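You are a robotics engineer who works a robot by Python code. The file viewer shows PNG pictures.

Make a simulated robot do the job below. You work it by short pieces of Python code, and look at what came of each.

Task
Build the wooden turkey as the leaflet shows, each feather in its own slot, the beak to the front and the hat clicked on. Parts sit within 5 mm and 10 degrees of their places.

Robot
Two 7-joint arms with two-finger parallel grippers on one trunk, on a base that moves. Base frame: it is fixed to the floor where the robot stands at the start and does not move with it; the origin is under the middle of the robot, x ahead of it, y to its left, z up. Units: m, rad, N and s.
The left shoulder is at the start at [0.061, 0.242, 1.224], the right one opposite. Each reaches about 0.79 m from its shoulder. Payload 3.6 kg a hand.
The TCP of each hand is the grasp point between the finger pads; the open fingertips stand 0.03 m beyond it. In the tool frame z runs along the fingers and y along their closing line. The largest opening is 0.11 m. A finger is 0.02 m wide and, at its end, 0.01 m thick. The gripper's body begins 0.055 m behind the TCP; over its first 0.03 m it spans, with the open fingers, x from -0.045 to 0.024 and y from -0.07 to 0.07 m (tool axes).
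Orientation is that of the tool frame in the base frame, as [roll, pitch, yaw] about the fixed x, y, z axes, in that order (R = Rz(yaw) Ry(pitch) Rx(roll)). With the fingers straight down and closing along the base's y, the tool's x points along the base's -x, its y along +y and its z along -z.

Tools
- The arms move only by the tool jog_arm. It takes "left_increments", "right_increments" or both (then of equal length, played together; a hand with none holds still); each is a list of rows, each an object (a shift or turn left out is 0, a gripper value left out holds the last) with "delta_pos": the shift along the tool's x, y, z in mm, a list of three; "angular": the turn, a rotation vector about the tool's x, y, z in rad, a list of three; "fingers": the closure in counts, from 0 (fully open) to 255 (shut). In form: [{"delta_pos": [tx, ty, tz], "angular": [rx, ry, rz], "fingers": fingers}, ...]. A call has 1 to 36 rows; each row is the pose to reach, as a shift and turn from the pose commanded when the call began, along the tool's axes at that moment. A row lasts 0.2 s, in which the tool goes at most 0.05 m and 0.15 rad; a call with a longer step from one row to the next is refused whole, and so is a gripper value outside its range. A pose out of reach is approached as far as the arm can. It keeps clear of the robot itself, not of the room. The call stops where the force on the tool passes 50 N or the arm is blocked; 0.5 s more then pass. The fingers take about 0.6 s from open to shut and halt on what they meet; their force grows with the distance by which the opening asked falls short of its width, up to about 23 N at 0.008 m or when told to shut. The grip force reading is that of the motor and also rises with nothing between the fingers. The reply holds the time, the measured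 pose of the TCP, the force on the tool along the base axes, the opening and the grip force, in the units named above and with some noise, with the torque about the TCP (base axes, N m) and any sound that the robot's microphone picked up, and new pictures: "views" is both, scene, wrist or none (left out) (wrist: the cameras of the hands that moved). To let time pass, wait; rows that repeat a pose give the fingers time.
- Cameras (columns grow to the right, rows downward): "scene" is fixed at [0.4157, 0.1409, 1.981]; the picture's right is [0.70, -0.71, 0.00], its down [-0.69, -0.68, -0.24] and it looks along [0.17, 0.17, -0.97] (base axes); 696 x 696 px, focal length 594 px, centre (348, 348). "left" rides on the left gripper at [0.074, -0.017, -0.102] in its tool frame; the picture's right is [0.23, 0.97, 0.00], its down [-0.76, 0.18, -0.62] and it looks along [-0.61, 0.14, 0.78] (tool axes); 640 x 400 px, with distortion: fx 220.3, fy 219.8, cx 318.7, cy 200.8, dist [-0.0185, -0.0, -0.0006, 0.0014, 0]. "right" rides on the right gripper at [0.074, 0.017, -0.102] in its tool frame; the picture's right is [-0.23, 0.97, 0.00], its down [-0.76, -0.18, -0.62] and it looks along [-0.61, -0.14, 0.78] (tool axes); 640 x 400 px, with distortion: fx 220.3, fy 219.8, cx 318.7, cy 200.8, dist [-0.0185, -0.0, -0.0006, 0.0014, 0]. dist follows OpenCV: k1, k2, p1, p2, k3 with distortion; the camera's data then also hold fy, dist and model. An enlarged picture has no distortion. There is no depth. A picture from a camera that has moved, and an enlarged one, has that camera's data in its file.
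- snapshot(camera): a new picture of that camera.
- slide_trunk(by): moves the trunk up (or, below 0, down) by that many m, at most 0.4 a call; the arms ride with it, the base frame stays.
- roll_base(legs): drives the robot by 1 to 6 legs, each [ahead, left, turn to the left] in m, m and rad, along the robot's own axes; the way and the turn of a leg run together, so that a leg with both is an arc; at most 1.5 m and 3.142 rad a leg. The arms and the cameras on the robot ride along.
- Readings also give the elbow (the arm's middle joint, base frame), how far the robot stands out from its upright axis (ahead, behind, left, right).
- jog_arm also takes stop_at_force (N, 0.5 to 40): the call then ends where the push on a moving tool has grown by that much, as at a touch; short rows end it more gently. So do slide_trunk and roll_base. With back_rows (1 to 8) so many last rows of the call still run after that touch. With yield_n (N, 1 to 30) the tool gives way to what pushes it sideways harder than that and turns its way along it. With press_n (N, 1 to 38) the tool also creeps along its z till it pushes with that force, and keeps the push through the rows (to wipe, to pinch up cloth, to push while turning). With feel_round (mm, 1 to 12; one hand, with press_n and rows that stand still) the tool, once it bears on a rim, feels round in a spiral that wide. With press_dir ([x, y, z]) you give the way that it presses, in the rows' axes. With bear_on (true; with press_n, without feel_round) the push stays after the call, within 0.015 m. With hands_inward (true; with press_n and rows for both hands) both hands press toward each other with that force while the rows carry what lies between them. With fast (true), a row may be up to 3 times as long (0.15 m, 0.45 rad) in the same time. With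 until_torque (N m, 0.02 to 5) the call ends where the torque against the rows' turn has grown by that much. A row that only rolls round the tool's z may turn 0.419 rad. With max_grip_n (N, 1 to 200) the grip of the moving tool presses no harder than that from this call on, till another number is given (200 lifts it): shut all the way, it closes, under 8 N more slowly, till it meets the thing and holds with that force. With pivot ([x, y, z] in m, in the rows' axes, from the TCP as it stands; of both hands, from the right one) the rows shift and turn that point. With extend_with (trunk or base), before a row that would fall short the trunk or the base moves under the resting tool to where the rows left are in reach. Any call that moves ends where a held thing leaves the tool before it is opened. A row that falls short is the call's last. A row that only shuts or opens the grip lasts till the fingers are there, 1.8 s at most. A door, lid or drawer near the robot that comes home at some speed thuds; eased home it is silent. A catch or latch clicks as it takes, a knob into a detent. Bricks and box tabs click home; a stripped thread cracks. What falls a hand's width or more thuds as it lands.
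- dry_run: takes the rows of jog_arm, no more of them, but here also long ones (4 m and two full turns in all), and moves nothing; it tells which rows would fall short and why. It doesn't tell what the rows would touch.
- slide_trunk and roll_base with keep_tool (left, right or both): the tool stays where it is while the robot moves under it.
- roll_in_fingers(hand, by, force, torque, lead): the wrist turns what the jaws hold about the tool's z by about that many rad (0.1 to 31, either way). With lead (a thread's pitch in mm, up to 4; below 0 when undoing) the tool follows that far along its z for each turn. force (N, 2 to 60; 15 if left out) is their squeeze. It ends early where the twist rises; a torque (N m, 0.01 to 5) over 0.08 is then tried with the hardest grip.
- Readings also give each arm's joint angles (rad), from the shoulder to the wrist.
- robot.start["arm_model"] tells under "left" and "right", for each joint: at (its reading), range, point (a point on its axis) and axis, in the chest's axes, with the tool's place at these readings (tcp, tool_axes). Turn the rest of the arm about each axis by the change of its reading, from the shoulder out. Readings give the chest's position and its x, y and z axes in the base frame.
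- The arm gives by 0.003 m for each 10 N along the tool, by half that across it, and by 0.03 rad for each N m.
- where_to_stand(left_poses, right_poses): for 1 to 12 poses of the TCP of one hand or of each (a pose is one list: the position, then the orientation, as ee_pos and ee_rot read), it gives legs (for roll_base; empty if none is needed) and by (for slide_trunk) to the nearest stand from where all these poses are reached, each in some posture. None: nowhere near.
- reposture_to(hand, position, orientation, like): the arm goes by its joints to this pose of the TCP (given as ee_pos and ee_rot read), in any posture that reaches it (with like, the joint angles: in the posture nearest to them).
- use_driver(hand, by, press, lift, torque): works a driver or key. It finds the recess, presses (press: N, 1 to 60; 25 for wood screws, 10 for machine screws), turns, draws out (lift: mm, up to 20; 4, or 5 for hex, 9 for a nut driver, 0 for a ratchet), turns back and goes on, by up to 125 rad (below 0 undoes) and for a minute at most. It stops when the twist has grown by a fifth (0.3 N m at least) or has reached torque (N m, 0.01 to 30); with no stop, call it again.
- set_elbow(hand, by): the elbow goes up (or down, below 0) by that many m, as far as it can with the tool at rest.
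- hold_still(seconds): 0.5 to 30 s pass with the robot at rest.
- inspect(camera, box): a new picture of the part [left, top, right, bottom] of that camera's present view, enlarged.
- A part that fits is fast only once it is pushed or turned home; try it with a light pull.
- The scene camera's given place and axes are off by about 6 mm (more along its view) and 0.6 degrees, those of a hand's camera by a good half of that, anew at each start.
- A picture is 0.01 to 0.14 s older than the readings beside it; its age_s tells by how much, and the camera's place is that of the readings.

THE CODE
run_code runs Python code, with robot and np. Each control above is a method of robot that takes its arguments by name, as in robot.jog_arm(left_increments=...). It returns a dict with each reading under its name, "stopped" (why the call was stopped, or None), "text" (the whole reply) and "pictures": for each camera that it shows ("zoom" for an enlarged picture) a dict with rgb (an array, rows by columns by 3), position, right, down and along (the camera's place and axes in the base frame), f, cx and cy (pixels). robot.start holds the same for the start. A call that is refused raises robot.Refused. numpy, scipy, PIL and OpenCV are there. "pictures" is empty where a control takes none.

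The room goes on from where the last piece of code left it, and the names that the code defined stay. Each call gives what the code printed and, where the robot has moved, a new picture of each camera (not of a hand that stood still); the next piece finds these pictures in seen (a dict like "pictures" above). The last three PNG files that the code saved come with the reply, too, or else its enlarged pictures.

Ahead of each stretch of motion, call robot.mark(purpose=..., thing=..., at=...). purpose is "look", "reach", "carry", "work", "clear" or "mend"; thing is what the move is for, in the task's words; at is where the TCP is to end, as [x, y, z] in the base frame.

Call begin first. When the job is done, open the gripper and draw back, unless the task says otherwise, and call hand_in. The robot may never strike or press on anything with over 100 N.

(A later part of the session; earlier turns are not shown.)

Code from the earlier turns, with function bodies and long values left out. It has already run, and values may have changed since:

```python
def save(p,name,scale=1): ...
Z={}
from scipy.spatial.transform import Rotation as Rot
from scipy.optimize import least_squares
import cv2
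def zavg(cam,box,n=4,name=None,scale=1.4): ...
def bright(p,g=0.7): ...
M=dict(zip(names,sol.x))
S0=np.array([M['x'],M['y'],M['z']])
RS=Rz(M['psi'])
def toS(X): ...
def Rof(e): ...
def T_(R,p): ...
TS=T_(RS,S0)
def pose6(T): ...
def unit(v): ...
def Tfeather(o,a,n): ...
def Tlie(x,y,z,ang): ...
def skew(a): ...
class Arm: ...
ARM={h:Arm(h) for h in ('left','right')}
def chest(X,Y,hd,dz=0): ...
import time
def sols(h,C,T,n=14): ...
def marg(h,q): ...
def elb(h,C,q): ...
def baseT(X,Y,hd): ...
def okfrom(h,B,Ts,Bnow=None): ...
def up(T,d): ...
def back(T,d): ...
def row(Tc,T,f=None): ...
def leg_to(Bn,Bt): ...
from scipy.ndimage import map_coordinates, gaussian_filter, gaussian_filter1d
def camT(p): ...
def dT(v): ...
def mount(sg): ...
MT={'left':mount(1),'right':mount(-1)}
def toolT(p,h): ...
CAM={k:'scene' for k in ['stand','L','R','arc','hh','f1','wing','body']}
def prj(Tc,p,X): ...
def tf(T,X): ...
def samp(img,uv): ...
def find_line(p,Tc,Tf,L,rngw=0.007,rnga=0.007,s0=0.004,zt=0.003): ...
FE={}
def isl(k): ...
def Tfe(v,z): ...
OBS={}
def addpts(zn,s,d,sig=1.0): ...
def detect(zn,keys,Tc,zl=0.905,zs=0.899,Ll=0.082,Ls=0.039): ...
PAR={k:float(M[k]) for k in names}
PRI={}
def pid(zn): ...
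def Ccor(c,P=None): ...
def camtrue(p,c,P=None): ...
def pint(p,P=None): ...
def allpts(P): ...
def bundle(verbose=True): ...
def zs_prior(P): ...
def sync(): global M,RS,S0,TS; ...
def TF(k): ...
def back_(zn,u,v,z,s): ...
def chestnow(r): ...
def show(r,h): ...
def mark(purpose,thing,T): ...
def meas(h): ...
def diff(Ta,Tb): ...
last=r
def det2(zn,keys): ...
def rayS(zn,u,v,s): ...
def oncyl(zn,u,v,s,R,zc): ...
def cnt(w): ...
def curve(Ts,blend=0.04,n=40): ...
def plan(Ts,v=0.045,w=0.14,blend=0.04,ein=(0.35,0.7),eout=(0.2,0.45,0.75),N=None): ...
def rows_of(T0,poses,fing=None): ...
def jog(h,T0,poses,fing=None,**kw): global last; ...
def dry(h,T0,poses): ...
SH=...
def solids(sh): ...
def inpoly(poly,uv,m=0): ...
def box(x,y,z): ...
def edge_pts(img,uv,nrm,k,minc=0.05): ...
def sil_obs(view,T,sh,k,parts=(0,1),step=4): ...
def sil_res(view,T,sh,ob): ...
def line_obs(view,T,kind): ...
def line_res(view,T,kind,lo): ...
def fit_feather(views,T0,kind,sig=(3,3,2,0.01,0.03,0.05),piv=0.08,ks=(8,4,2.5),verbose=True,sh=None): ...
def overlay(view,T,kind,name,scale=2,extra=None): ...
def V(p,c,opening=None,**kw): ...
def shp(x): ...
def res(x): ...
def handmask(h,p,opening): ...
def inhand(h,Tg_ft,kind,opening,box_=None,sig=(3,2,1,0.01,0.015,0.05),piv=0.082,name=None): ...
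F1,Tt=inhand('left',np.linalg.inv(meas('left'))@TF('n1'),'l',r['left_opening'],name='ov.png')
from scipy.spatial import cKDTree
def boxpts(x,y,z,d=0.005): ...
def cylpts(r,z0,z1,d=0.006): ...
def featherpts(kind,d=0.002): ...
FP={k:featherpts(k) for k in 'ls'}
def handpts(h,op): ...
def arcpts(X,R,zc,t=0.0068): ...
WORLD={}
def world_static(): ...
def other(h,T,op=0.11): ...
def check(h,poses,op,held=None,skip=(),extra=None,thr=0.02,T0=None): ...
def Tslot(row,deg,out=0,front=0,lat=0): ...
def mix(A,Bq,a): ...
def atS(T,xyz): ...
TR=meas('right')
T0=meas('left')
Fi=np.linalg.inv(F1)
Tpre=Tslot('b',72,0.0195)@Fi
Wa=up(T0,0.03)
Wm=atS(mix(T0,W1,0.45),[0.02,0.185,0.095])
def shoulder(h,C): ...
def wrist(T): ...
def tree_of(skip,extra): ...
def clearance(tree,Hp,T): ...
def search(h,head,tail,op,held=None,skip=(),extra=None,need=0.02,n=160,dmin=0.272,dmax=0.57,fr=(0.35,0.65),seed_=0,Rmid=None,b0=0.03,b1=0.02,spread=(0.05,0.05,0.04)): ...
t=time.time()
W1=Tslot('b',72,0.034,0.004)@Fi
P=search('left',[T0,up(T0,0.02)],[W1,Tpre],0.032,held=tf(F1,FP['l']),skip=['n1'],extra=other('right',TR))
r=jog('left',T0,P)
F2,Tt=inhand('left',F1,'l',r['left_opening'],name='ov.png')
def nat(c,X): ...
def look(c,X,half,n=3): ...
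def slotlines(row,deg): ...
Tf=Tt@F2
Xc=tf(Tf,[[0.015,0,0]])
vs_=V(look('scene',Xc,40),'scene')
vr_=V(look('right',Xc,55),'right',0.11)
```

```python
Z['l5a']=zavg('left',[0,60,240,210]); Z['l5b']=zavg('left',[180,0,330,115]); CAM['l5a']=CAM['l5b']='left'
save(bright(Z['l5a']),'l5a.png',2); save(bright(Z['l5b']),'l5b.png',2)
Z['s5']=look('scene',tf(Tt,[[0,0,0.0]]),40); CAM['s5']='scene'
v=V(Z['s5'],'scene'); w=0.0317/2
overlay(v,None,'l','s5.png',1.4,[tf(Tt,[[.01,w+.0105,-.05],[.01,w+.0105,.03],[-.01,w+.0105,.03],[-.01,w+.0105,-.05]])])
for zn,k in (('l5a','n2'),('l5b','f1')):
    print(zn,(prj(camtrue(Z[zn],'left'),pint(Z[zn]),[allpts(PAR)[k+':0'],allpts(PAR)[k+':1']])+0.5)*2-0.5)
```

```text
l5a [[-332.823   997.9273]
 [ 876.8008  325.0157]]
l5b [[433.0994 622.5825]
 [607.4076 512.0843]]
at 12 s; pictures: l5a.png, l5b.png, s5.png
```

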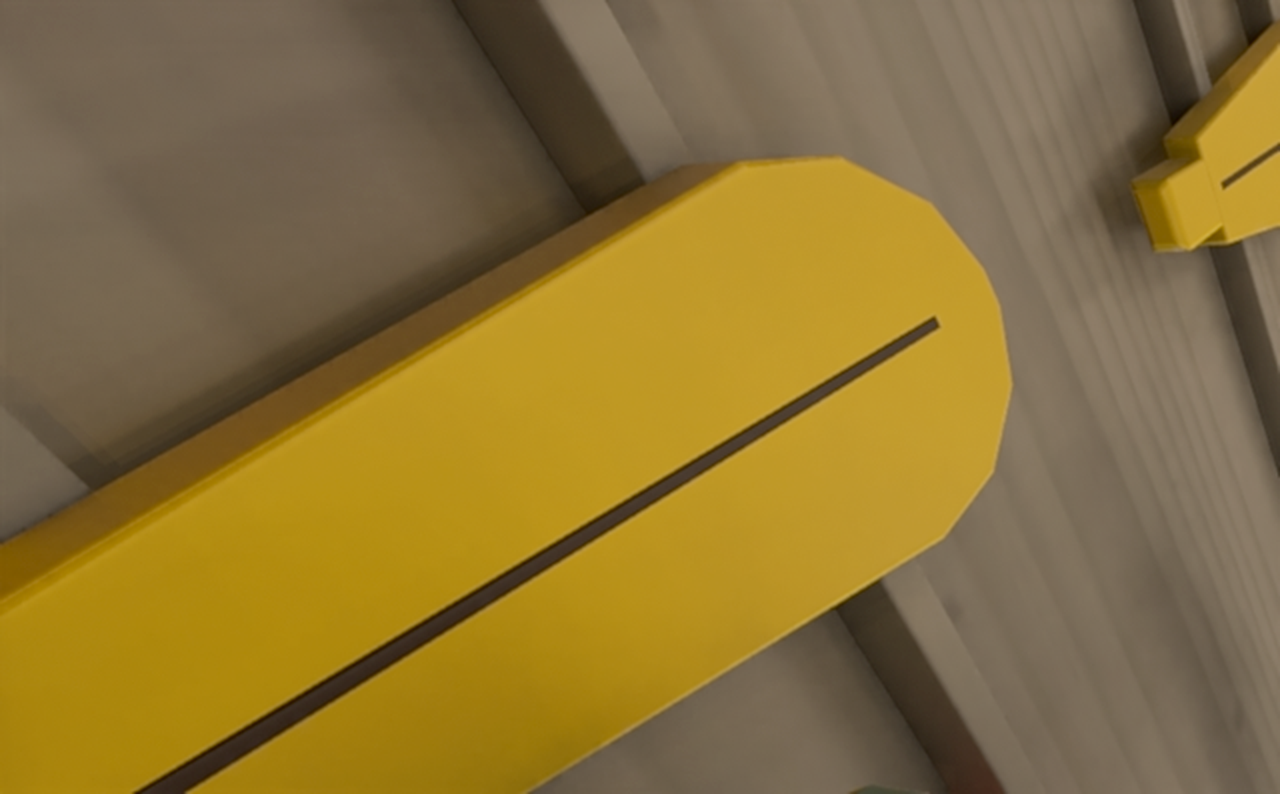

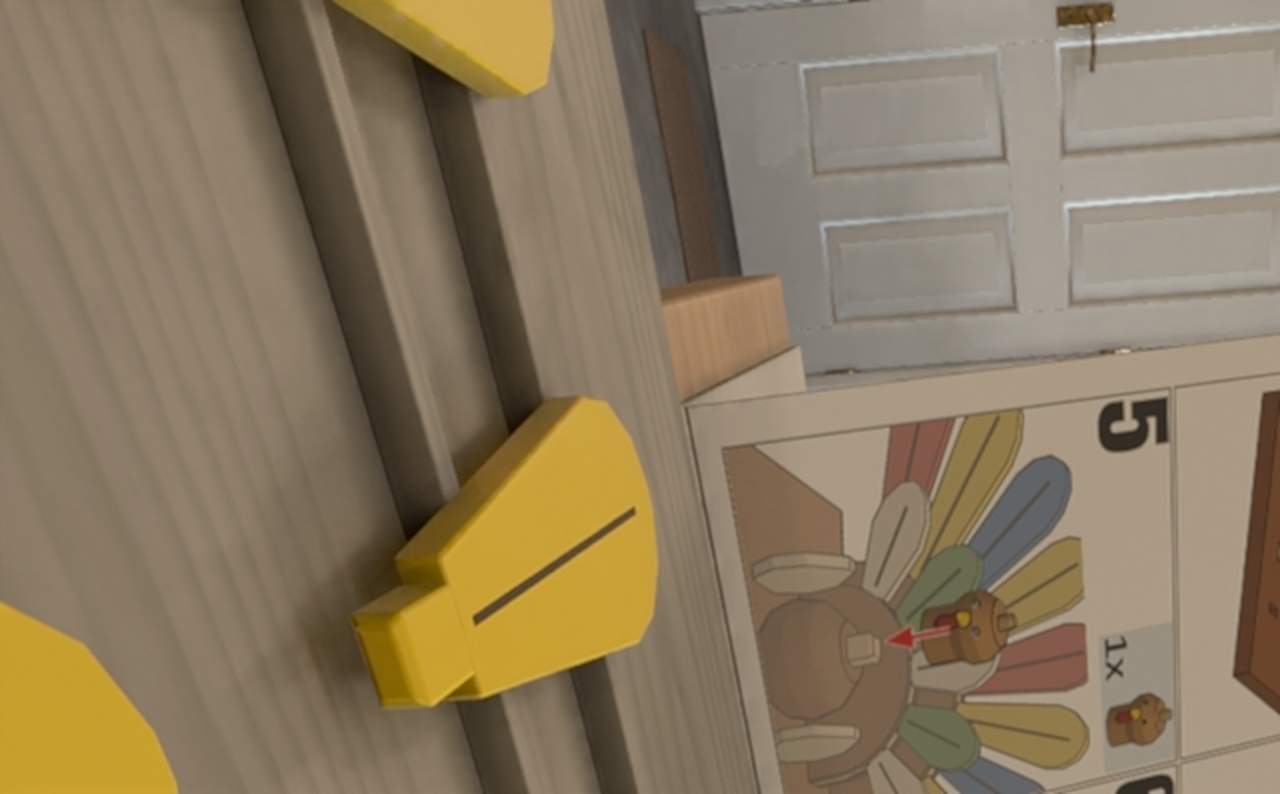

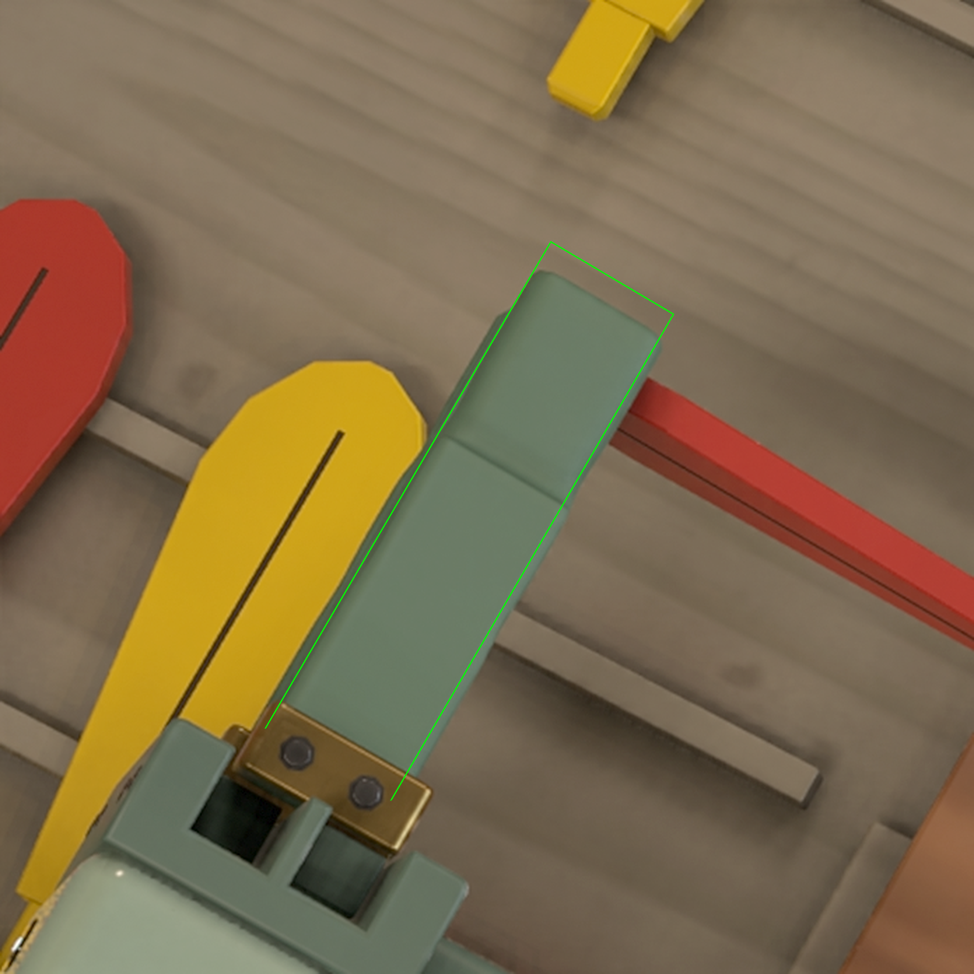

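```python
addpts('l5a',2,{'n2:1':(938,322),'f1:0':(1223,185)},0.8); addpts('l5b',2,{'f1:0':(475,620),'f1:1':(634,511)},0.8)
PRI['pz']=(0.027,0.004)
old=Ccor('left'); 
sd=bundle(); sync()
for k in PAR:
    if k.startswith('P') and k.endswith('_0'): print(k,np.round([PAR[k[:-1]+str(i)]*1000 for i in range(6)],2))
```

```text
rms 0.6582044306008921 [(('prior', 'scene_2'), np.float64(-2.9)), (('ls', 'fL'), np.float64(-2.4)), (('r2', 'fL'), np.float64(-2.2)), (('arc', 'b-1.5'), np.float64(2.2)), (('prior', 'Pl338280_0'), np.float64(-2.1)), (('prior', 'Pl338280_2'), np.float64(1.9)), (('l2s', 'D'), np.float64(1.9)), (('r2', 'C'), np.float64(1.9))]
{'x': '520.32±0.37', 'y': '273.72±0.36', 'z': '910.97±0.41', 'psi': '299.59±1.36', 'a': '69.30±0.15', 'b': '99.25±0.19', 'xs': '-30.16±0.21', 'ys': '42.00±0.16', 'xp': '-30.06±0.19', 'hp': '65.53±0.36', 'wp': '6.06±0.16', 'xb': '47.73±0.16', 'Rb': '64.67±0.20', 'zb': '18.39±0.30', 'db': '314.27±0.93', 'xf': '19.80±0.16', 'Rf': '46.74±0.35', 'zf': '18.31±0.43', 'df': '522.19±3.98', 'tb': '6.78±0.13', 'ybb': '65.32±0.16', 'yfb': '47.42±0.15', 'th': '17.53±0.61', 'zl': '906.11±0.36', 'zs': '899.44±0.86', 'Ll': '82.62±0.13', 'Ls': '39.65±0.12', 'px': '9.48±0.13', 'pz': '26.53±0.47', 'du': '-489.72±93.11', 'dv': '-499.22±94.06'}
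scene ['2.1±1.5', '-2.8±1.5', '-11.7±1.6', '-2.3±1.4', '-4.3±1.4', '-6.3±1.2']
left ['-3.0±0.2', '2.7±0.4', '-0.3±0.4', '3.5±1.0', '4.0±1.0', '-1.9±1.0']
right ['1.2±0.8', '2.8±1.0', '1.3±0.8', '4.6±2.1', '4.3±1.8', '-0.9±1.7']
Pr301745_0 [ 0.05 -0.11 -0.08  0.29  0.14 -0.09]
Pl102927_0 [ 0.44 -0.29 -0.23  0.46  0.73  0.7 ]
Pr140479_0 [-0.03  0.15  0.1  -0.17 -0.03  0.06]
Pl338280_0 [-0.63  0.2   0.58 -0.32 -0.57 -0.6 ]
Pl76227_0 [ 0.21  0.13 -0.14  0.11  0.08 -0.35]
Pl135364_0 [-0.09 -0.32 -0.25  0.04  0.03  0.17]
at 12 s; pictures: none, as the robot has not moved
```

```python
PRI['scene_2']=(0,0.012); PRI['pz']=(0.026,0.0006)
sd=bundle(False); sync(); PZ=PAR['pz']; print(PZ,PAR['z'],PAR['zl'],M['xb'],M['Rb'],M['zb'])
def Tgrasp(s,al,flip=False,depth=0.005):
    z=np.array([-np.sin(al),0,-np.cos(al)]); x=np.array([-np.cos(al),0,np.sin(al)])
    if flip: x=-x
    h=PZ*np.cos(al)+0.01*abs(np.sin(al))-depth
    return T_(np.c_[x,np.cross(z,x),z],np.array([s+h*np.tan(al),0,h]))
GF=Tgrasp(0.090,0,True,depth=0.005)
_hm,_hp=handmask,handpts
def handmask(h,p,opening):
    Tc=MT[h]@Ccor(h); w=opening/2
    bs=[box((-.0100,.0100),(s*(w-0.0003),s*(w+.011)),(0.004,.0302)) for s in(1,-1)]+[box((-.010,.010),(s*(w-0.0003),s*(w+.016)),(-.05,.004)) for s in(1,-1)]+[box((-.014,.014),(s*(w-0.0005),s*(w+.018)),(-.06,-.046)) for s in(1,-1)]+[box((-.02,0.0245),(-.057,.057),(-.062,-.0545))]
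    return [prj(Tc,pint(p),b+[0,0,PZ-0.03]) for b in bs]
def handpts(h,op): return {k:v+[0,0,PZ-0.03] for k,v in _hp(h,op).items()}
dz=PAR['z']-0.9072
world_static()
for k in FE: WORLD[k]=tf(TF(k),FP['l' if isl(k) else 's'])
for k in ['hat','head','body','holder','wl','wr']: WORLD[k]=WORLD[k]+[0,0,dz]
del WORLD['n1']
F1c=T_(np.eye(3),[0,0,PZ-0.03])@F1
F2,Tt=inhand('left',F1c,'l',0.0317,sig=(3,2,0.5,0.004,0.003,0.05))
Tf=Tt@F2; Ts=Tslot('b',72)
def rel(Ts,Tf,kind='l'):
    D=np.linalg.inv(Ts)@Tf; return 'tenon(out,lat,front) %s rot %s'%((tf(D,[-SH[kind]['tl'],0,0])[0]*1000).round(2),(Rot.from_matrix(D[:3,:3]).as_rotvec()*1000).round(1))
print('chain',rel(Ts,Tf))
def toolmask(view,h,Tt,op):
    w=op/2; bs=[box((-.0105,.0105),(s*(w-0.0003),s*(w+.011)),(0.0,PZ)) for s in(1,-1)]+[box((-.0105,.0105),(s*w,s*(w+.016)),(-.055,.0)) for s in(1,-1)]+[box((-.046,.028),(-.058,.058),(-.12,-.055))]
    view['masks']=view.get('masks',[])+[prj(view['Tc'],pint(view['p']),tf(Tt,b)) for b in bs]; return view
Xc=tf(Tf,[[0.03,0,0]])
vs_=toolmask(V(look('scene',Xc,45),'scene',minc=0.04),'left',Tt,0.0317); vr_=toolmask(V(look('right',Xc,70),'right',0.11,minc=0.04),'left',Tt,0.0317)
for vv,nm in (([vs_],'scene'),([vr_],'right'),([vs_,vr_],'both')):
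    Tw=fit_feather(vv,Tf,'l',sig=(1.5,1.0,3,0.01,0.02,0.01),ks=(12,5,2.5)); print(nm,rel(Ts,Tw))
overlay(vs_,Tw,'l','ovs.png',1.4,slotlines('b',72)); overlay(vr_,Tw,'l','ovr.png',2,slotlines('b',72))
```

```text
0.02628919141895035 0.9109786339326781 0.9061042008040102 0.047751262712441706 0.06471956549352409 0.018407602044979543
fit d(mm,mrad) [-0.41 -0.12 -0.95  0.35 -8.36  2.1 ] sd [0.22 0.07 0.35 3.95 9.93 2.1 ] n [76] mad [0.27]
chain tenon(out,lat,front) [2.4  1.99 0.66] rot [ 3.8 -5.1  5.5]
fit d(mm,mrad) [ 0.3  -0.12  1.3  -2.4   8.17  0.09] sd [0.23 1.01 0.18 1.48 1.91 9.84] n [205] mad [0.08]
scene tenon(out,lat,front) [2.7  1.86 2.75] rot [1.4 3.1 5.6]
fit d(mm,mrad) [  0.31  -0.56   2.1  -15.15   6.11  -2.36] sd [0.13 1.23 0.75 3.18 5.9  9.7 ] n [228] mad [0.17]
right tenon(out,lat,front) [2.71 1.66 3.34] rot [-11.3   1.    3.1]
fit d(mm,mrad) [ 0.28  1.13  1.08 -4.91  8.39  1.64] sd [0.1  0.14 0.06 1.28 1.14 2.88] n [205, 229] mad [0.17, 0.35]
both tenon(out,lat,front) [2.67 2.96 2.55] rot [-1.1  3.3  7.2]
at 12 s; pictures: ovs.png, ovr.png
```

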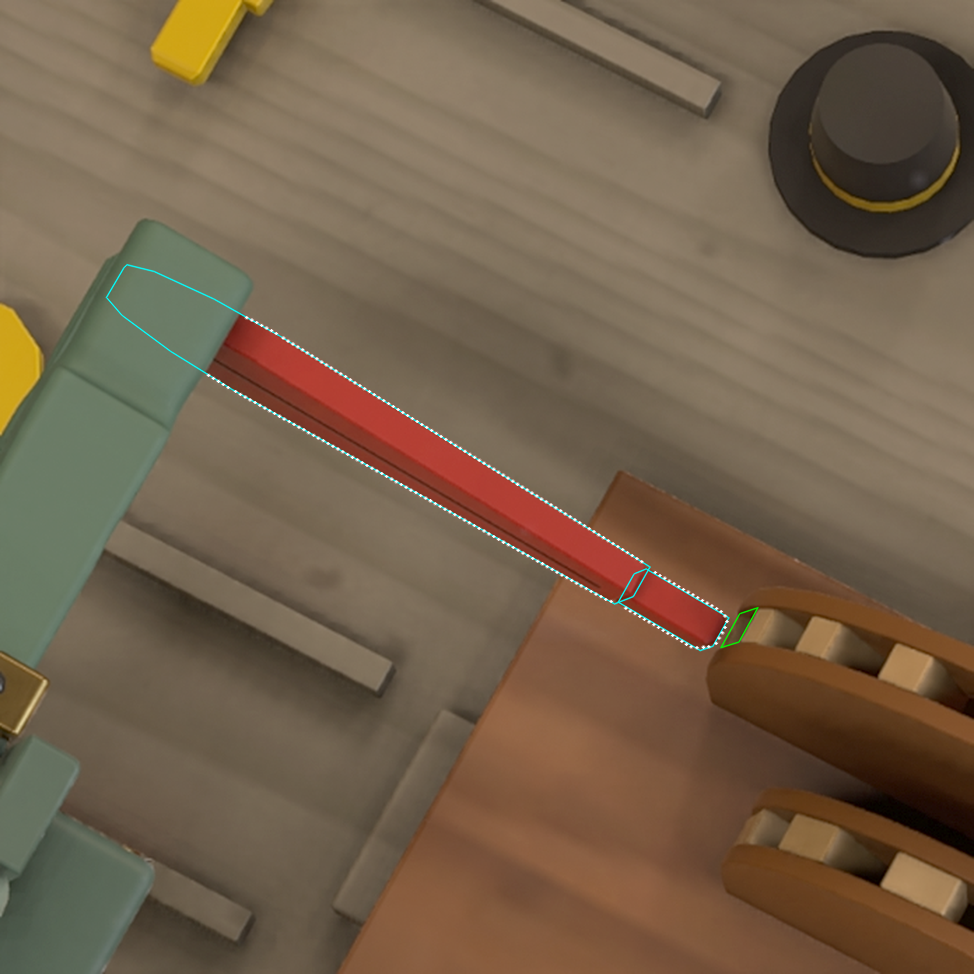

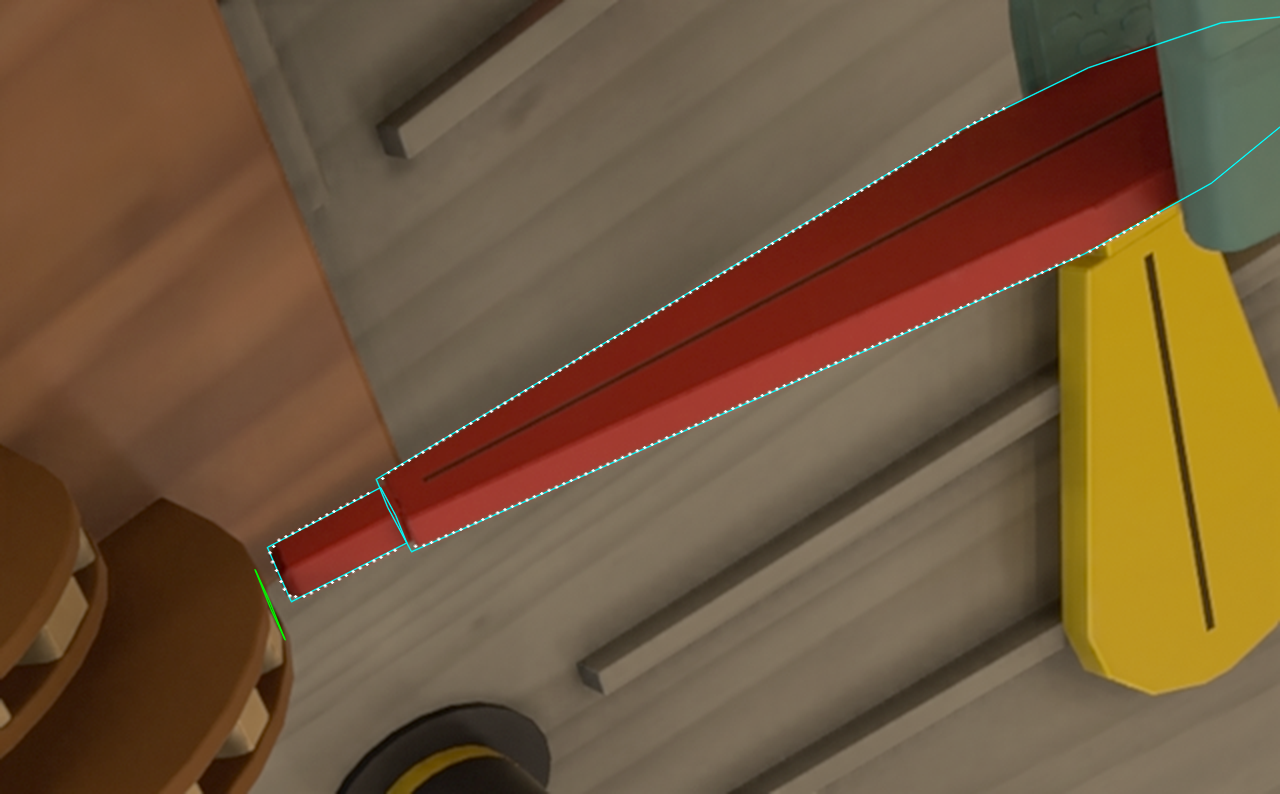

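```python
def inhand(h,Fg,kind,opening,box_=None,piv=0.082,sil=False):
    """in-plane pose of the held feather from its centre line; height, roll and pitch stay as given"""
    p=zavg(h,box_ or [225,135,415,255],n=2); Tt=toolT(p,h); v=V(p,h,opening); T0=Tt@Fg; Pv=T_(np.eye(3),[piv,0,0]); Pi=np.linalg.inv(Pv)
    Tx=lambda x:T0@Pv@dT(np.r_[x[0],x[1],0,0,0,x[2]])@Pi; x=np.zeros(3)
    for it in range(2):
        lo=line_obs(v,Tx(x),kind); x=least_squares(lambda x:np.r_[line_res(v,Tx(x),kind,lo),x/[.003,.003,.1]],x,x_scale=[1e-3,1e-3,1e-2]).x
    print('in-hand shift (mm,mm,mrad)',(x*1000).round(2),'ends',[l is not None for l in lo[:2]])
    return np.linalg.inv(Tt)@Tx(x),Tt
F2,Tt=inhand('left',F1c,'l',0.0317); print('chain',rel(Ts,Tt@F2))
def survey(h,F,Ts,kind,op,obs=None,half=45,show_=True,sig=(1.5,0.7,3,0.01,0.02,0.005),ks=(10,5,2.5),sel=None):
    Tt=meas(h); Tf=Tt@F; print('chain',rel(Ts,Tf,kind)); Xc=tf(Tf,[[0.025 if kind=='l' else 0.01,0,0]])
    vv=[toolmask(V(look('scene',Xc,half),'scene',minc=0.04),h,Tt,op)]
    if obs: vv.append(toolmask(V(look(obs,Xc,70),obs,0.11,minc=0.04),h,Tt,op))
    for v in vv:
        if sel: v['sel']=sel
    Tw=fit_feather(vv[:1],Tf,kind,sig=sig,ks=ks); print('scene',rel(Ts,Tw,kind)); Tb=Tw
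    if obs: Tb=fit_feather(vv,Tw,kind,sig=(1.5,2,3,0.01,0.02,0.005),ks=(6,2.5)); print('both ',rel(Ts,Tb,kind))
    sl=[tf(Ts,[[0,-.0067,-.0033],[0,.0067,-.0033],[0,.0067,.0033],[0,-.0067,.0033],[0,-.0067,-.0033]])]
    if show_:
        overlay(vv[0],Tw,kind,'ovs.png',1.3,sl)
        if obs: overlay(vv[1],Tb,kind,'ovr.png',1.6,sl)
    return Tt,Tw,Tb
Tt,Tw,Tb=survey('left',F2,Ts,'l',0.0317,'right',show_=False)
Fe=np.linalg.inv(Tt)@mix(Tw,Tb,0.4)
def aim(Ts,Tt,F,out,kind='l',rot=True):
    """tool pose that puts the feather on the slot axis with its shoulder 'out' from the rim"""
    T=Ts@T_(np.eye(3),[out,0,0])@np.linalg.inv(F)
    if not rot:
        e=tf(Ts,[out-SH[kind]['tl'],0,0])[0]-tf(Tt@F,[-SH[kind]['tl'],0,0])[0]; T=Tt.copy(); T[:3,3]+=e
    return T
T1=aim(Ts,Tt,Fe,0.0178,rot=False); print(diff(Tt,T1))
r=jog('left',Tt,[mix(Tt,T1,0.6),T1])
print('pose err',diff(T1,meas('left')))
Tt,Tw,Tb=survey('left',Fe,Ts,'l',0.0317,'right')
```

```text
in-hand shift (mm,mm,mrad) [0.1  0.04 1.25] ends [False, True]
chain tenon(out,lat,front) [2.93 2.24 2.43] rot [3.4 3.2 4.7]
chain tenon(out,lat,front) [2.93 2.24 2.43] rot [3.4 3.2 4.7]
fit d(mm,mrad) [-0.24 -0.09  0.29 -1.89 -0.35  0.21] sd [0.18 0.71 0.13 1.47 1.18 4.99] n [205] mad [0.09]
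scene tenon(out,lat,front) [2.69 2.13 2.69] rot [1.6 2.9 4.9]
fit d(mm,mrad) [ 0.    1.06 -0.19 -2.79  0.25  1.86] sd [0.11 0.13 0.05 1.27 1.09 2.66] n [205, 232] mad [0.18, 0.34]
both  tenon(out,lat,front) [2.68 3.01 2.53] rot [-1.2  3.1  6.8]
[-1.   2.5  2.6  0.  -0.  -0. ]
t 13.3 stop None pos [0.4956, 0.4383, 0.9804] F [-0.4, -0.2, 0.9] Tq [-0.02, -0.01, 0.02] open 0.0317 grip 22.8 q [0.387, 0.843, -1.072, 2.232, -0.248, -2.065, 0.405]
    ["left joints allow a turn about the tool's z of: [4.363, -3.491]"]
pose err [-0.8 -2.  -1.1 -0.8 -1.3  2.6]
chain tenon(out,lat,front) [0.84 2.2  1.21] rot [-0.4  4.3  3.1]
fit d(mm,mrad) [ 0.48 -0.09 -1.03  3.25 -0.13  0.19] sd [0.19 0.71 0.13 1.49 1.19 4.99] n [203] mad [0.08]
scene tenon(out,lat,front) [1.31 2.09 0.17] rot [2.9 4.1 3.3]
fit d(mm,mrad) [ 0.26 -1.07  0.19 -3.4   0.46  2.82] sd [0.11 0.13 0.06 1.29 1.13 2.77] n [204, 226] mad [0.16, 0.34]
both  tenon(out,lat,front) [1.58 0.75 0.4 ] rot [-0.5  4.6  6.1]
at 13 s; pictures: scene, ovs.png, ovr.png
```

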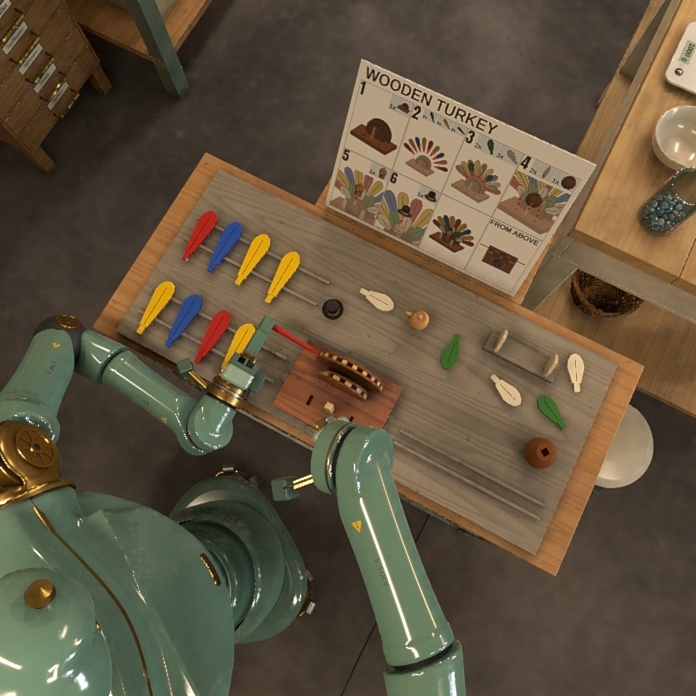

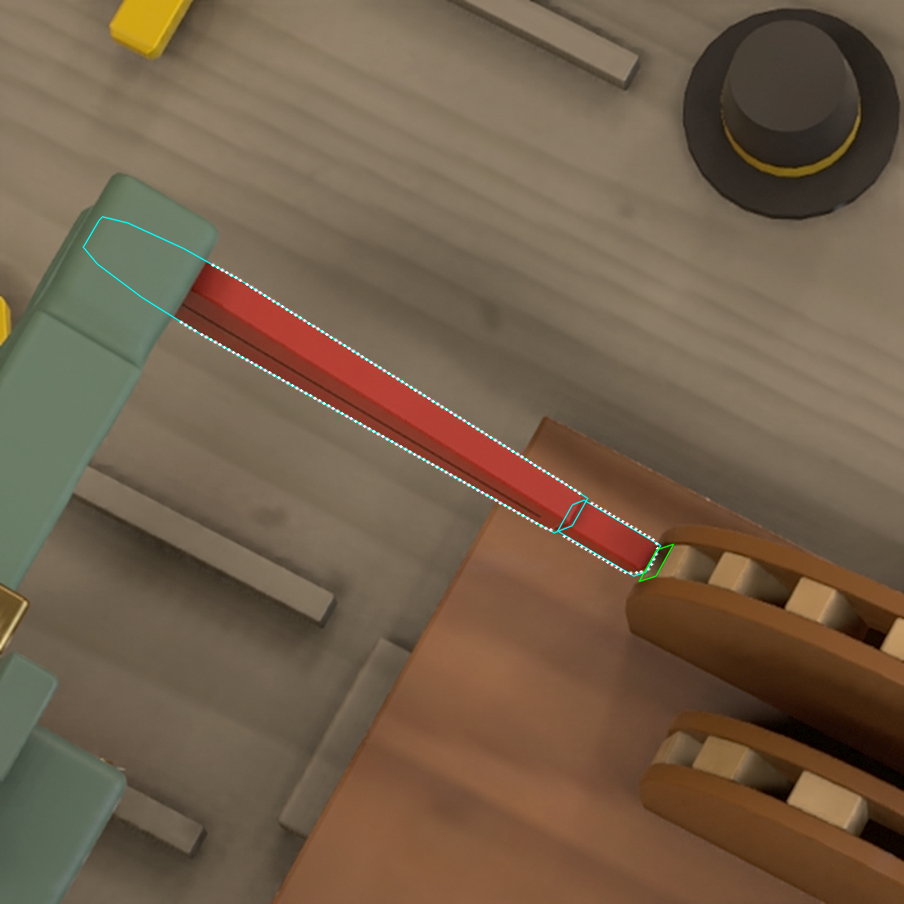

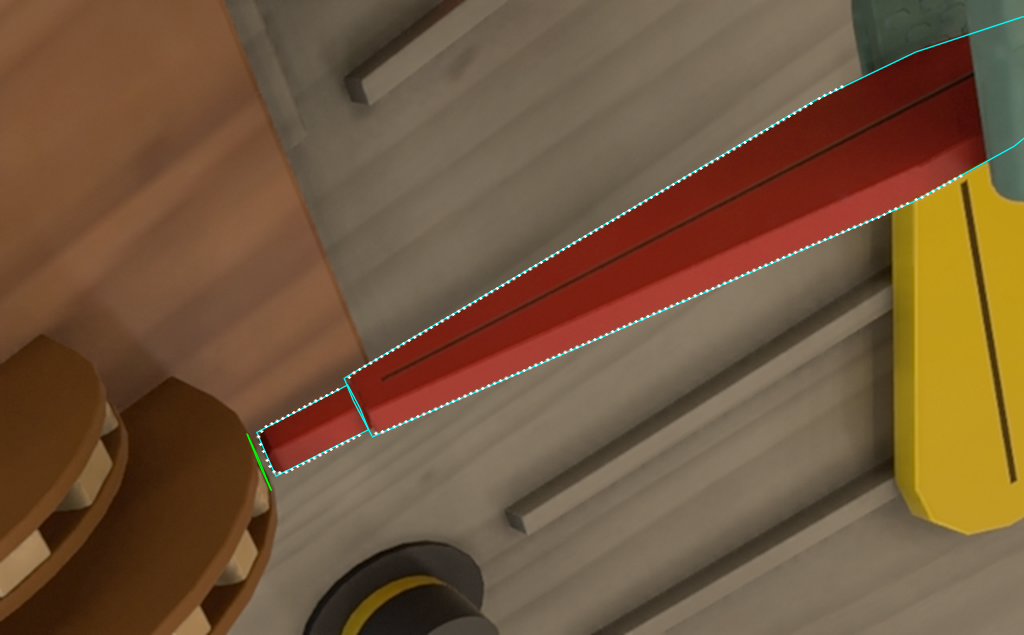

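```python
print('right then',pose6(toolT(Z['r2'],'right')));print('right now ',pose6(meas('right')), last['right_ee_pos'])
print('left seen',np.round(pose6(toolT(seen['left'],'left')),4) if 'left' in seen else None)
print('left snap',np.round(pose6(meas('left')),4)); print('left ee',last['left_ee_pos'],last['left_ee_rot'])
print('target',np.round(pose6(T1),4))
def fkT(h,r): return chestnow(r)@ARM[h].fk(np.array(r[h+'_joint angles']))[0]
print('fk',np.round(pose6(fkT('left',last)),4), last['chest position'],last['chest axes'],last['robot x, y, heading'])
q_a=np.array([0.379, 0.845, -1.075, 2.234, -0.255, -2.07, 0.415]);q_b=np.array(last['left_joint angles'])
print('fk diff',diff(ARM['left'].fk(q_a)[0],ARM['left'].fk(q_b)[0]))
Z['l6a']=zavg('left',[0,60,240,210]); Z['l6b']=zavg('left',[180,0,330,115]); CAM['l6a']=CAM['l6b']='left'
print(Z['l6a']['position'],Z['l5a']['position'],Z['l6a']['cx'],Z['l5a']['cx'])
def track(pa,pb,uv,w=12):
    a=cv2.cvtColor(pa['rgb'],cv2.COLOR_RGB2GRAY);b=cv2.cvtColor(pb['rgb'],cv2.COLOR_RGB2GRAY)
    q,s_,e=cv2.calcOpticalFlowPyrLK(a,b,np.array(uv,np.float32).reshape(-1,1,2),None,winSize=(2*w+1,2*w+1),maxLevel=3); return q.reshape(-1,2)
for a,b,ks in (('l5a','l6a',['n2:1','f1:0']),('l5b','l6b',['f1:0','f1:1'])):
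    for k in ks:
        X=allpts(PAR)[k]; u0=OBS[a][k][0]; u1=track(Z[a],Z[b],[u0])[0]
        print(k,'seen shift',u1-u0,'by reported pose',prj(camtrue(Z[b],'left'),pint(Z[b]),X)-prj(camtrue(Z[a],'left'),pint(Z[a]),X),'by command',prj(T1@MT['left']@Ccor('left'),pint(Z[b]),X)-prj(camtrue(Z[a],'left'),pint(Z[a]),X))
```

```text
right then [0.44142241601453586, 0.15863128031845702, 1.1741637171826838, -3.1415234840658948, -0.0005063786765568956, 2.9298467711306144]
right now  [0.4415092908967791, 0.158804334687854, 1.1740633767729935, -3.141225279674143, -0.0005796297625668689, 2.9298645347444907] [0.4421, 0.1582, 1.1749]
left seen [ 0.4972  0.4393  0.9805  1.5784 -0.2977  1.8664]
left snap [ 0.4972  0.4393  0.9805  1.5784 -0.2977  1.8664]
left ee [0.4956, 0.4383, 0.9804] [1.581, -0.295, 1.866]
target [ 0.4982  0.4399  0.9826  1.5788 -0.2952  1.8677]
fk [ 0.4958  0.4388  0.9823  1.5781 -0.2968  1.8666] [0.055, 0.2349, 1.2251] [[0.9711, -0.2087, -0.1157], [0.2101, 0.9777, -0.0001], [0.1132, -0.0242, 0.9933]] [0.0155, 0.2432, -0.212]
fk diff [-1.2  1.8  2.4  1.6 -1.2  2.7]
[0.3775 0.4818 0.9867] [0.3754 0.483  0.9866] 834.9 834.9
n2:1 seen shift [-18.5383  -4.0917] by reported pose [[-8.8502 -6.2224]] by command [[-21.1939  -3.8425]]
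f1:0 seen shift [-8.6232 -3.6641] by reported pose [[-3.6903 -5.0957]] by command [[-10.4791  -3.4722]]
f1:0 seen shift [-11.6667  -4.8431] by reported pose [[-4.9439 -6.8268]] by command [[-14.039   -4.6517]]
f1:1 seen shift [-7.1823 -4.9923] by reported pose [[-3.0039 -5.9481]] by command [[-9.2737 -4.076 ]]
at 13 s; pictures: 285_zoom.png, 286_zoom.png, 287_zoom.png
```

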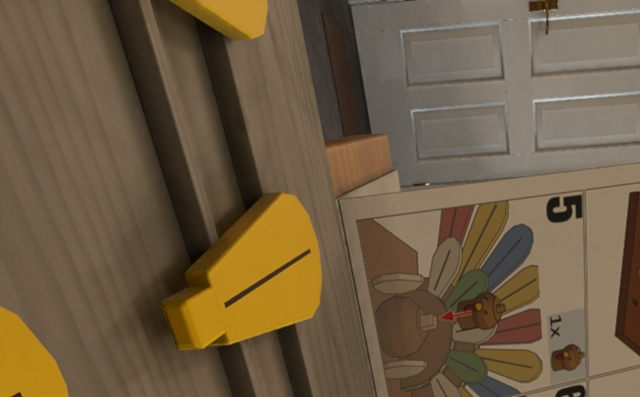

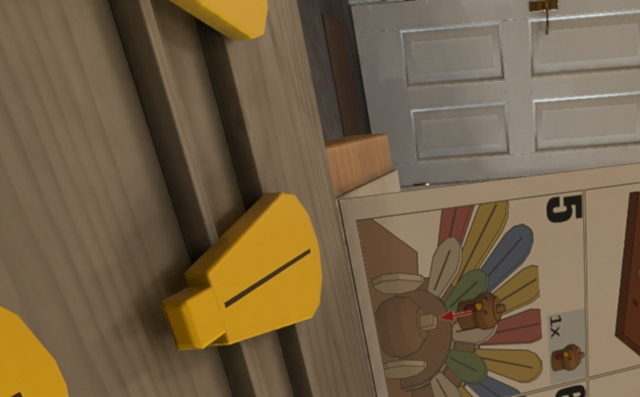

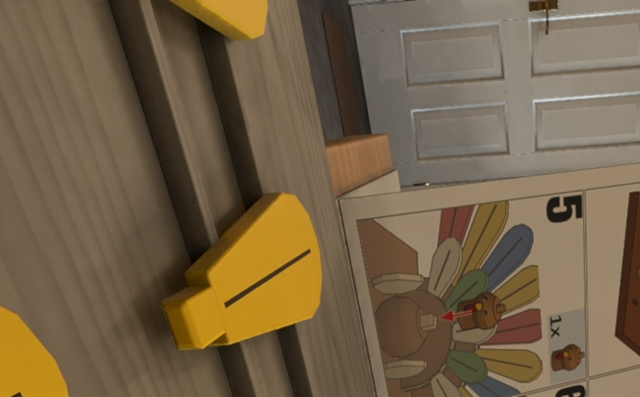

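```python
CMD={}; HIST={'left':[],'right':[]}
def eeT(h,r): return T_(Rof(r[h+'_ee_rot']),r[h+'_ee_pos'])
def fuse(h):
    H=HIST[h]; c=CMD[h][:3,3].copy()
    A=[];b=[]
    for Tc,Tm,w in H:
        A.append(np.c_[np.eye(3),-skew(Tc[:3,3]-c)]*w/0.0008); b.append((Tm[:3,3]-Tc[:3,3])*w/0.0008)
        A.append(np.c_[np.zeros((3,3)),np.eye(3)]*w/0.003); b.append(Rot.from_matrix(Tm[:3,:3]@Tc[:3,:3].T).as_rotvec()*w/0.003)
    x=np.linalg.lstsq(np.concatenate(A),np.concatenate(b),rcond=None)[0]
    D=T_(np.eye(3),c)@dT(x)@T_(np.eye(3),-c); CMD[h]=D@CMD[h]; HIST[h]=[(D@a,m,w) for a,m,w in H][-12:]
def observe(h,r,reset=False,use=True):
    ms=[eeT(h,r),meas(h)]
    if reset: CMD[h]=mix(ms[0],ms[1],0.5); HIST[h]=[]
    if use or reset:
        HIST[h]+=[(CMD[h].copy(),m,0.5 if reset else 1) for m in ms]; fuse(h)
    print('   reading - estimate: ee',diff(CMD[h],ms[0]),'cam',diff(CMD[h],ms[1]),'fk',diff(CMD[h],fkT(h,r)))
def go(h,poses,fing=None,contact=False,**kw):
    global last
    r=robot.jog_arm(**{h+'_increments':rows_of(CMD[h],poses,fing)},**kw); last=r; show(r,h)
    F=np.array(r[h+'_contact_force']); print('   F tool',(poses[-1][:3,:3].T@F).round(1))
    CMD[h]=poses[-1].copy(); observe(h,r,reset=bool(r['stopped']) or 'press_n' in kw or 'yield_n' in kw,use=not contact); return r
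CMD['left']=mix(T1,meas('left'),0.25); HIST['left']=[(CMD['left'].copy(),CMD['left'].copy(),1.5)]
CMD['right']=meas('right'); HIST['right']=[(CMD['right'].copy(),CMD['right'].copy(),1.0)]
def shiftS(T,Ts,v): T=T.copy(); T[:3,3]+=Ts[:3,:3]@np.array(v)/1000; return T
E=CMD['left']
P=[shiftS(E,Ts,[-a,-0.4,-0.3]) for a in (1,3,6,10,14,17,19,20.5)]
mark('work','long red feather',P[-1])
r=go('left',P,contact=True,stop_at_force=8)
Tt,Tw,Tb=survey('left',Fe,Ts,'l',0.0317,'right',sel=lambda X:X[:,0]>0.003)
```

```text
t 15.3 stop None pos [0.5015, 0.4196, 0.9768] F [-1.6, 3.2, 1.6] Tq [0.03, 0.03, 0.04] open 0.0317 grip 23.2 q [0.412, 0.771, -1.084, 2.178, -0.264, -2.065, 0.384]
    ["left joints allow a turn about the tool's z of: [4.363, -3.491]"]
   F tool [ 3.8  0.5 -0.6]
   reading - estimate: ee [-0.4  0.8 -2.8  0.8  1.5 -0.8] cam [-0.1 -1.6 -1.2  0.7  1.6 -0.9] fk [ 0.7  0.5 -2.3 -1.8  2.8 -2.4]
chain tenon(out,lat,front) [-19.11   1.67   1.06] rot [0.9 1.7 5.9]
fit d(mm,mrad) [ 0.29 -0.03 -1.44  0.66 -0.5   0.29] sd [1.04 0.7  0.13 2.16 1.28 5.01] n [158] mad [0.08]
scene tenon(out,lat,front) [-18.82   1.61  -0.42] rot [1.6 1.2 6.2]
fit d(mm,mrad) [ 3.13 -5.9   1.07 -0.2   0.31  3.19] sd [0.5  0.15 0.06 1.99 1.36 3.46] n [154, 166] mad [0.12, 0.08]
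both  tenon(out,lat,front) [-15.65  -4.58   0.67] rot [1.4 1.6 9.4]
at 15 s; pictures: scene, left, ovs.png, ovr.png
```

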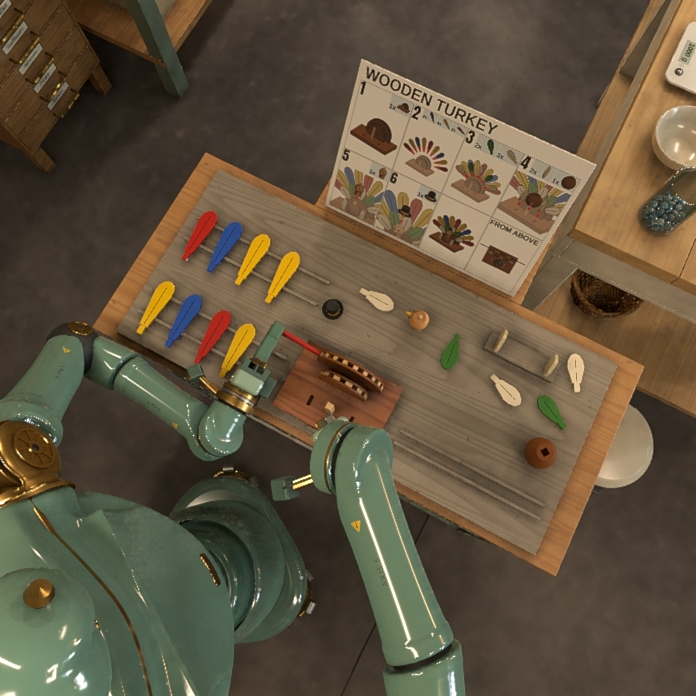

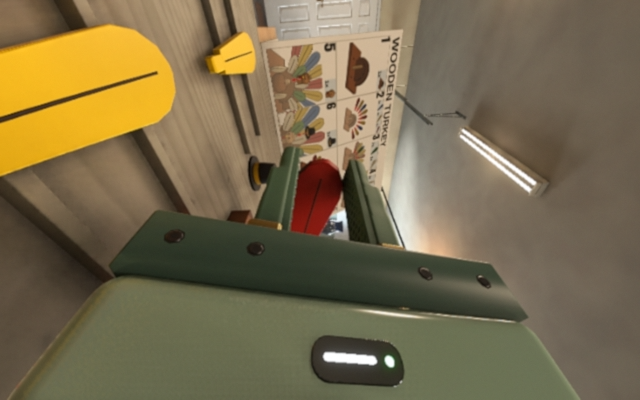

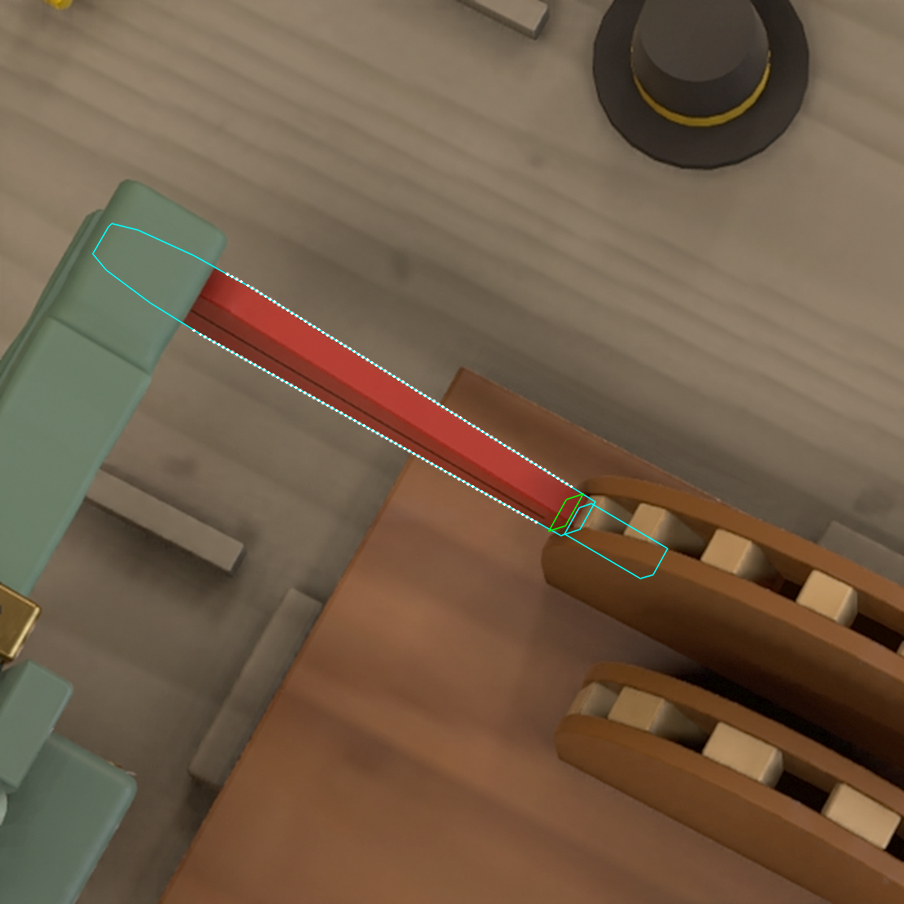

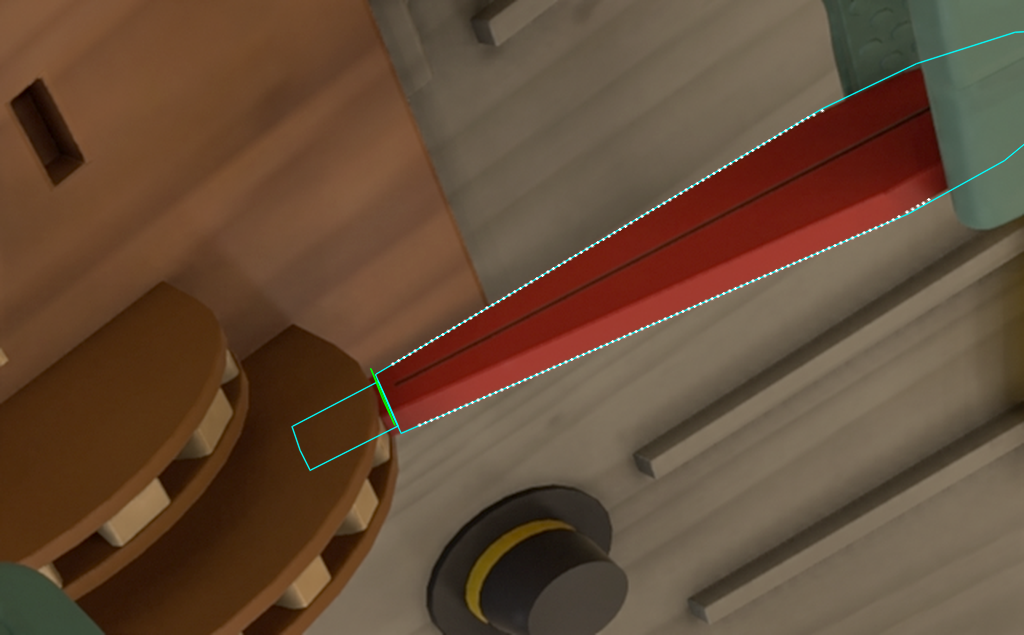

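```python
pa=look('scene',tf(Ts,[[0,0,0]]),18); save(bright(pa),'a.png',1.2)
pb=look('right',tf(Ts,[[0,0,0]]),22); save(bright(pb),'b.png',1.8)
STB=[270,325,410,465]
REF=Z['stand']; TSref=TS.copy()
FEAT={'sl':(-.030,.042,0),'sr':(-.030,-.042,0),'post':(-.030,0,.0655),'A':(.069,.099,0),'D':(-.069,.099,0),'B':(.069,-.099,0),'C':(-.069,-.099,0),'bR':(.041,-.0653,0.005),'fR':(.013,-.0474,0.005),'fL':(.013,.0474,0.005),'bL':(.041,.0653,0.005)}
for k in np.arange(-3.5,4): FEAT['b%.1f'%k]=(M['xb'],M['Rb']*np.sin(k*M['db']),M['zb']+M['Rb']*np.cos(k*M['db']))
for k in np.arange(-1.5,2): FEAT['f%.1f'%k]=(M['xf'],M['Rf']*np.sin(k*M['df']),M['zf']+M['Rf']*np.cos(k*M['df']))
def gray(p): return gaussian_filter(np.log(p['rgb'].astype(np.float32).mean(2)+8),0.8)
def match(ga,gb,uv,w=15,s=16):
    u,v=int(round(uv[0])),int(round(uv[1]))
    if min(u,v)<w+2 or u>ga.shape[1]-w-3 or v>ga.shape[0]-w-3: return None,0
    gbp=np.pad(gb,s,mode='edge'); R=cv2.matchTemplate(gbp[v-w:v+w+1+2*s,u-w:u+w+1+2*s],ga[v-w:v+w+1,u-w:u+w+1],cv2.TM_CCOEFF_NORMED)
    j,i=np.unravel_index(R.argmax(),R.shape)
    if not(0<i<2*s and 0<j<2*s): return None,0
    f=lambda a,b,c:0.5*(a-c)/(a-2*b+c); return np.array([i-s+f(*R[j,i-1:i+2]),j-s+f(*R[j-1:j+2,i])]),R[j,i]
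def trackstand(verbose=True):
    global TS,S0,RS
    p=zavg('scene',STB,n=2); ga,gb=gray(REF),gray(p); Tc=camtrue(p,'scene'); ob=[]
    for k,X in FEAT.items():
        uv=prj(Tc,pint(p),tf(TSref,X))[0]; d,c=match(ga,gb,uv,w=20 if k in('sl','sr','post') else 12)
        if d is not None and c>0.93: ob.append((k,X,uv+d))
    if len(ob)<3: print('stand: too few features',[o[0] for o in ob]); return
    f=lambda x:TSref@dT(np.r_[x[0],x[1],0,0,0,x[2]])
    s=least_squares(lambda x:np.r_[(prj(Tc,pint(p),tf(f(x),[o[1] for o in ob]))-[o[2] for o in ob]).ravel(),x[2]/0.03],np.zeros(3),x_scale=[1e-3,1e-3,1e-2],loss='cauchy',f_scale=0.4)
    old=TS.copy(); TS=f(s.x); S0=TS[:3,3].copy(); RS=TS[:3,:3].copy(); D=TS@np.linalg.inv(old)
    for k in WORLD:
        if k in('plate','arcb','arcf','post') or k.startswith('in'): WORLD[k]=tf(D,WORLD[k])
    if verbose: print('stand moved (mm,mm,mrad)',(s.x*1000).round(2),'n',len(ob),'mad',np.median(np.abs(s.fun)).round(2))
trackstand()
```

```text
stand moved (mm,mm,mrad) [ 0.11 -0.94 -3.05] n 17 mad 0.1
at 15 s; pictures: a.png, b.png
```

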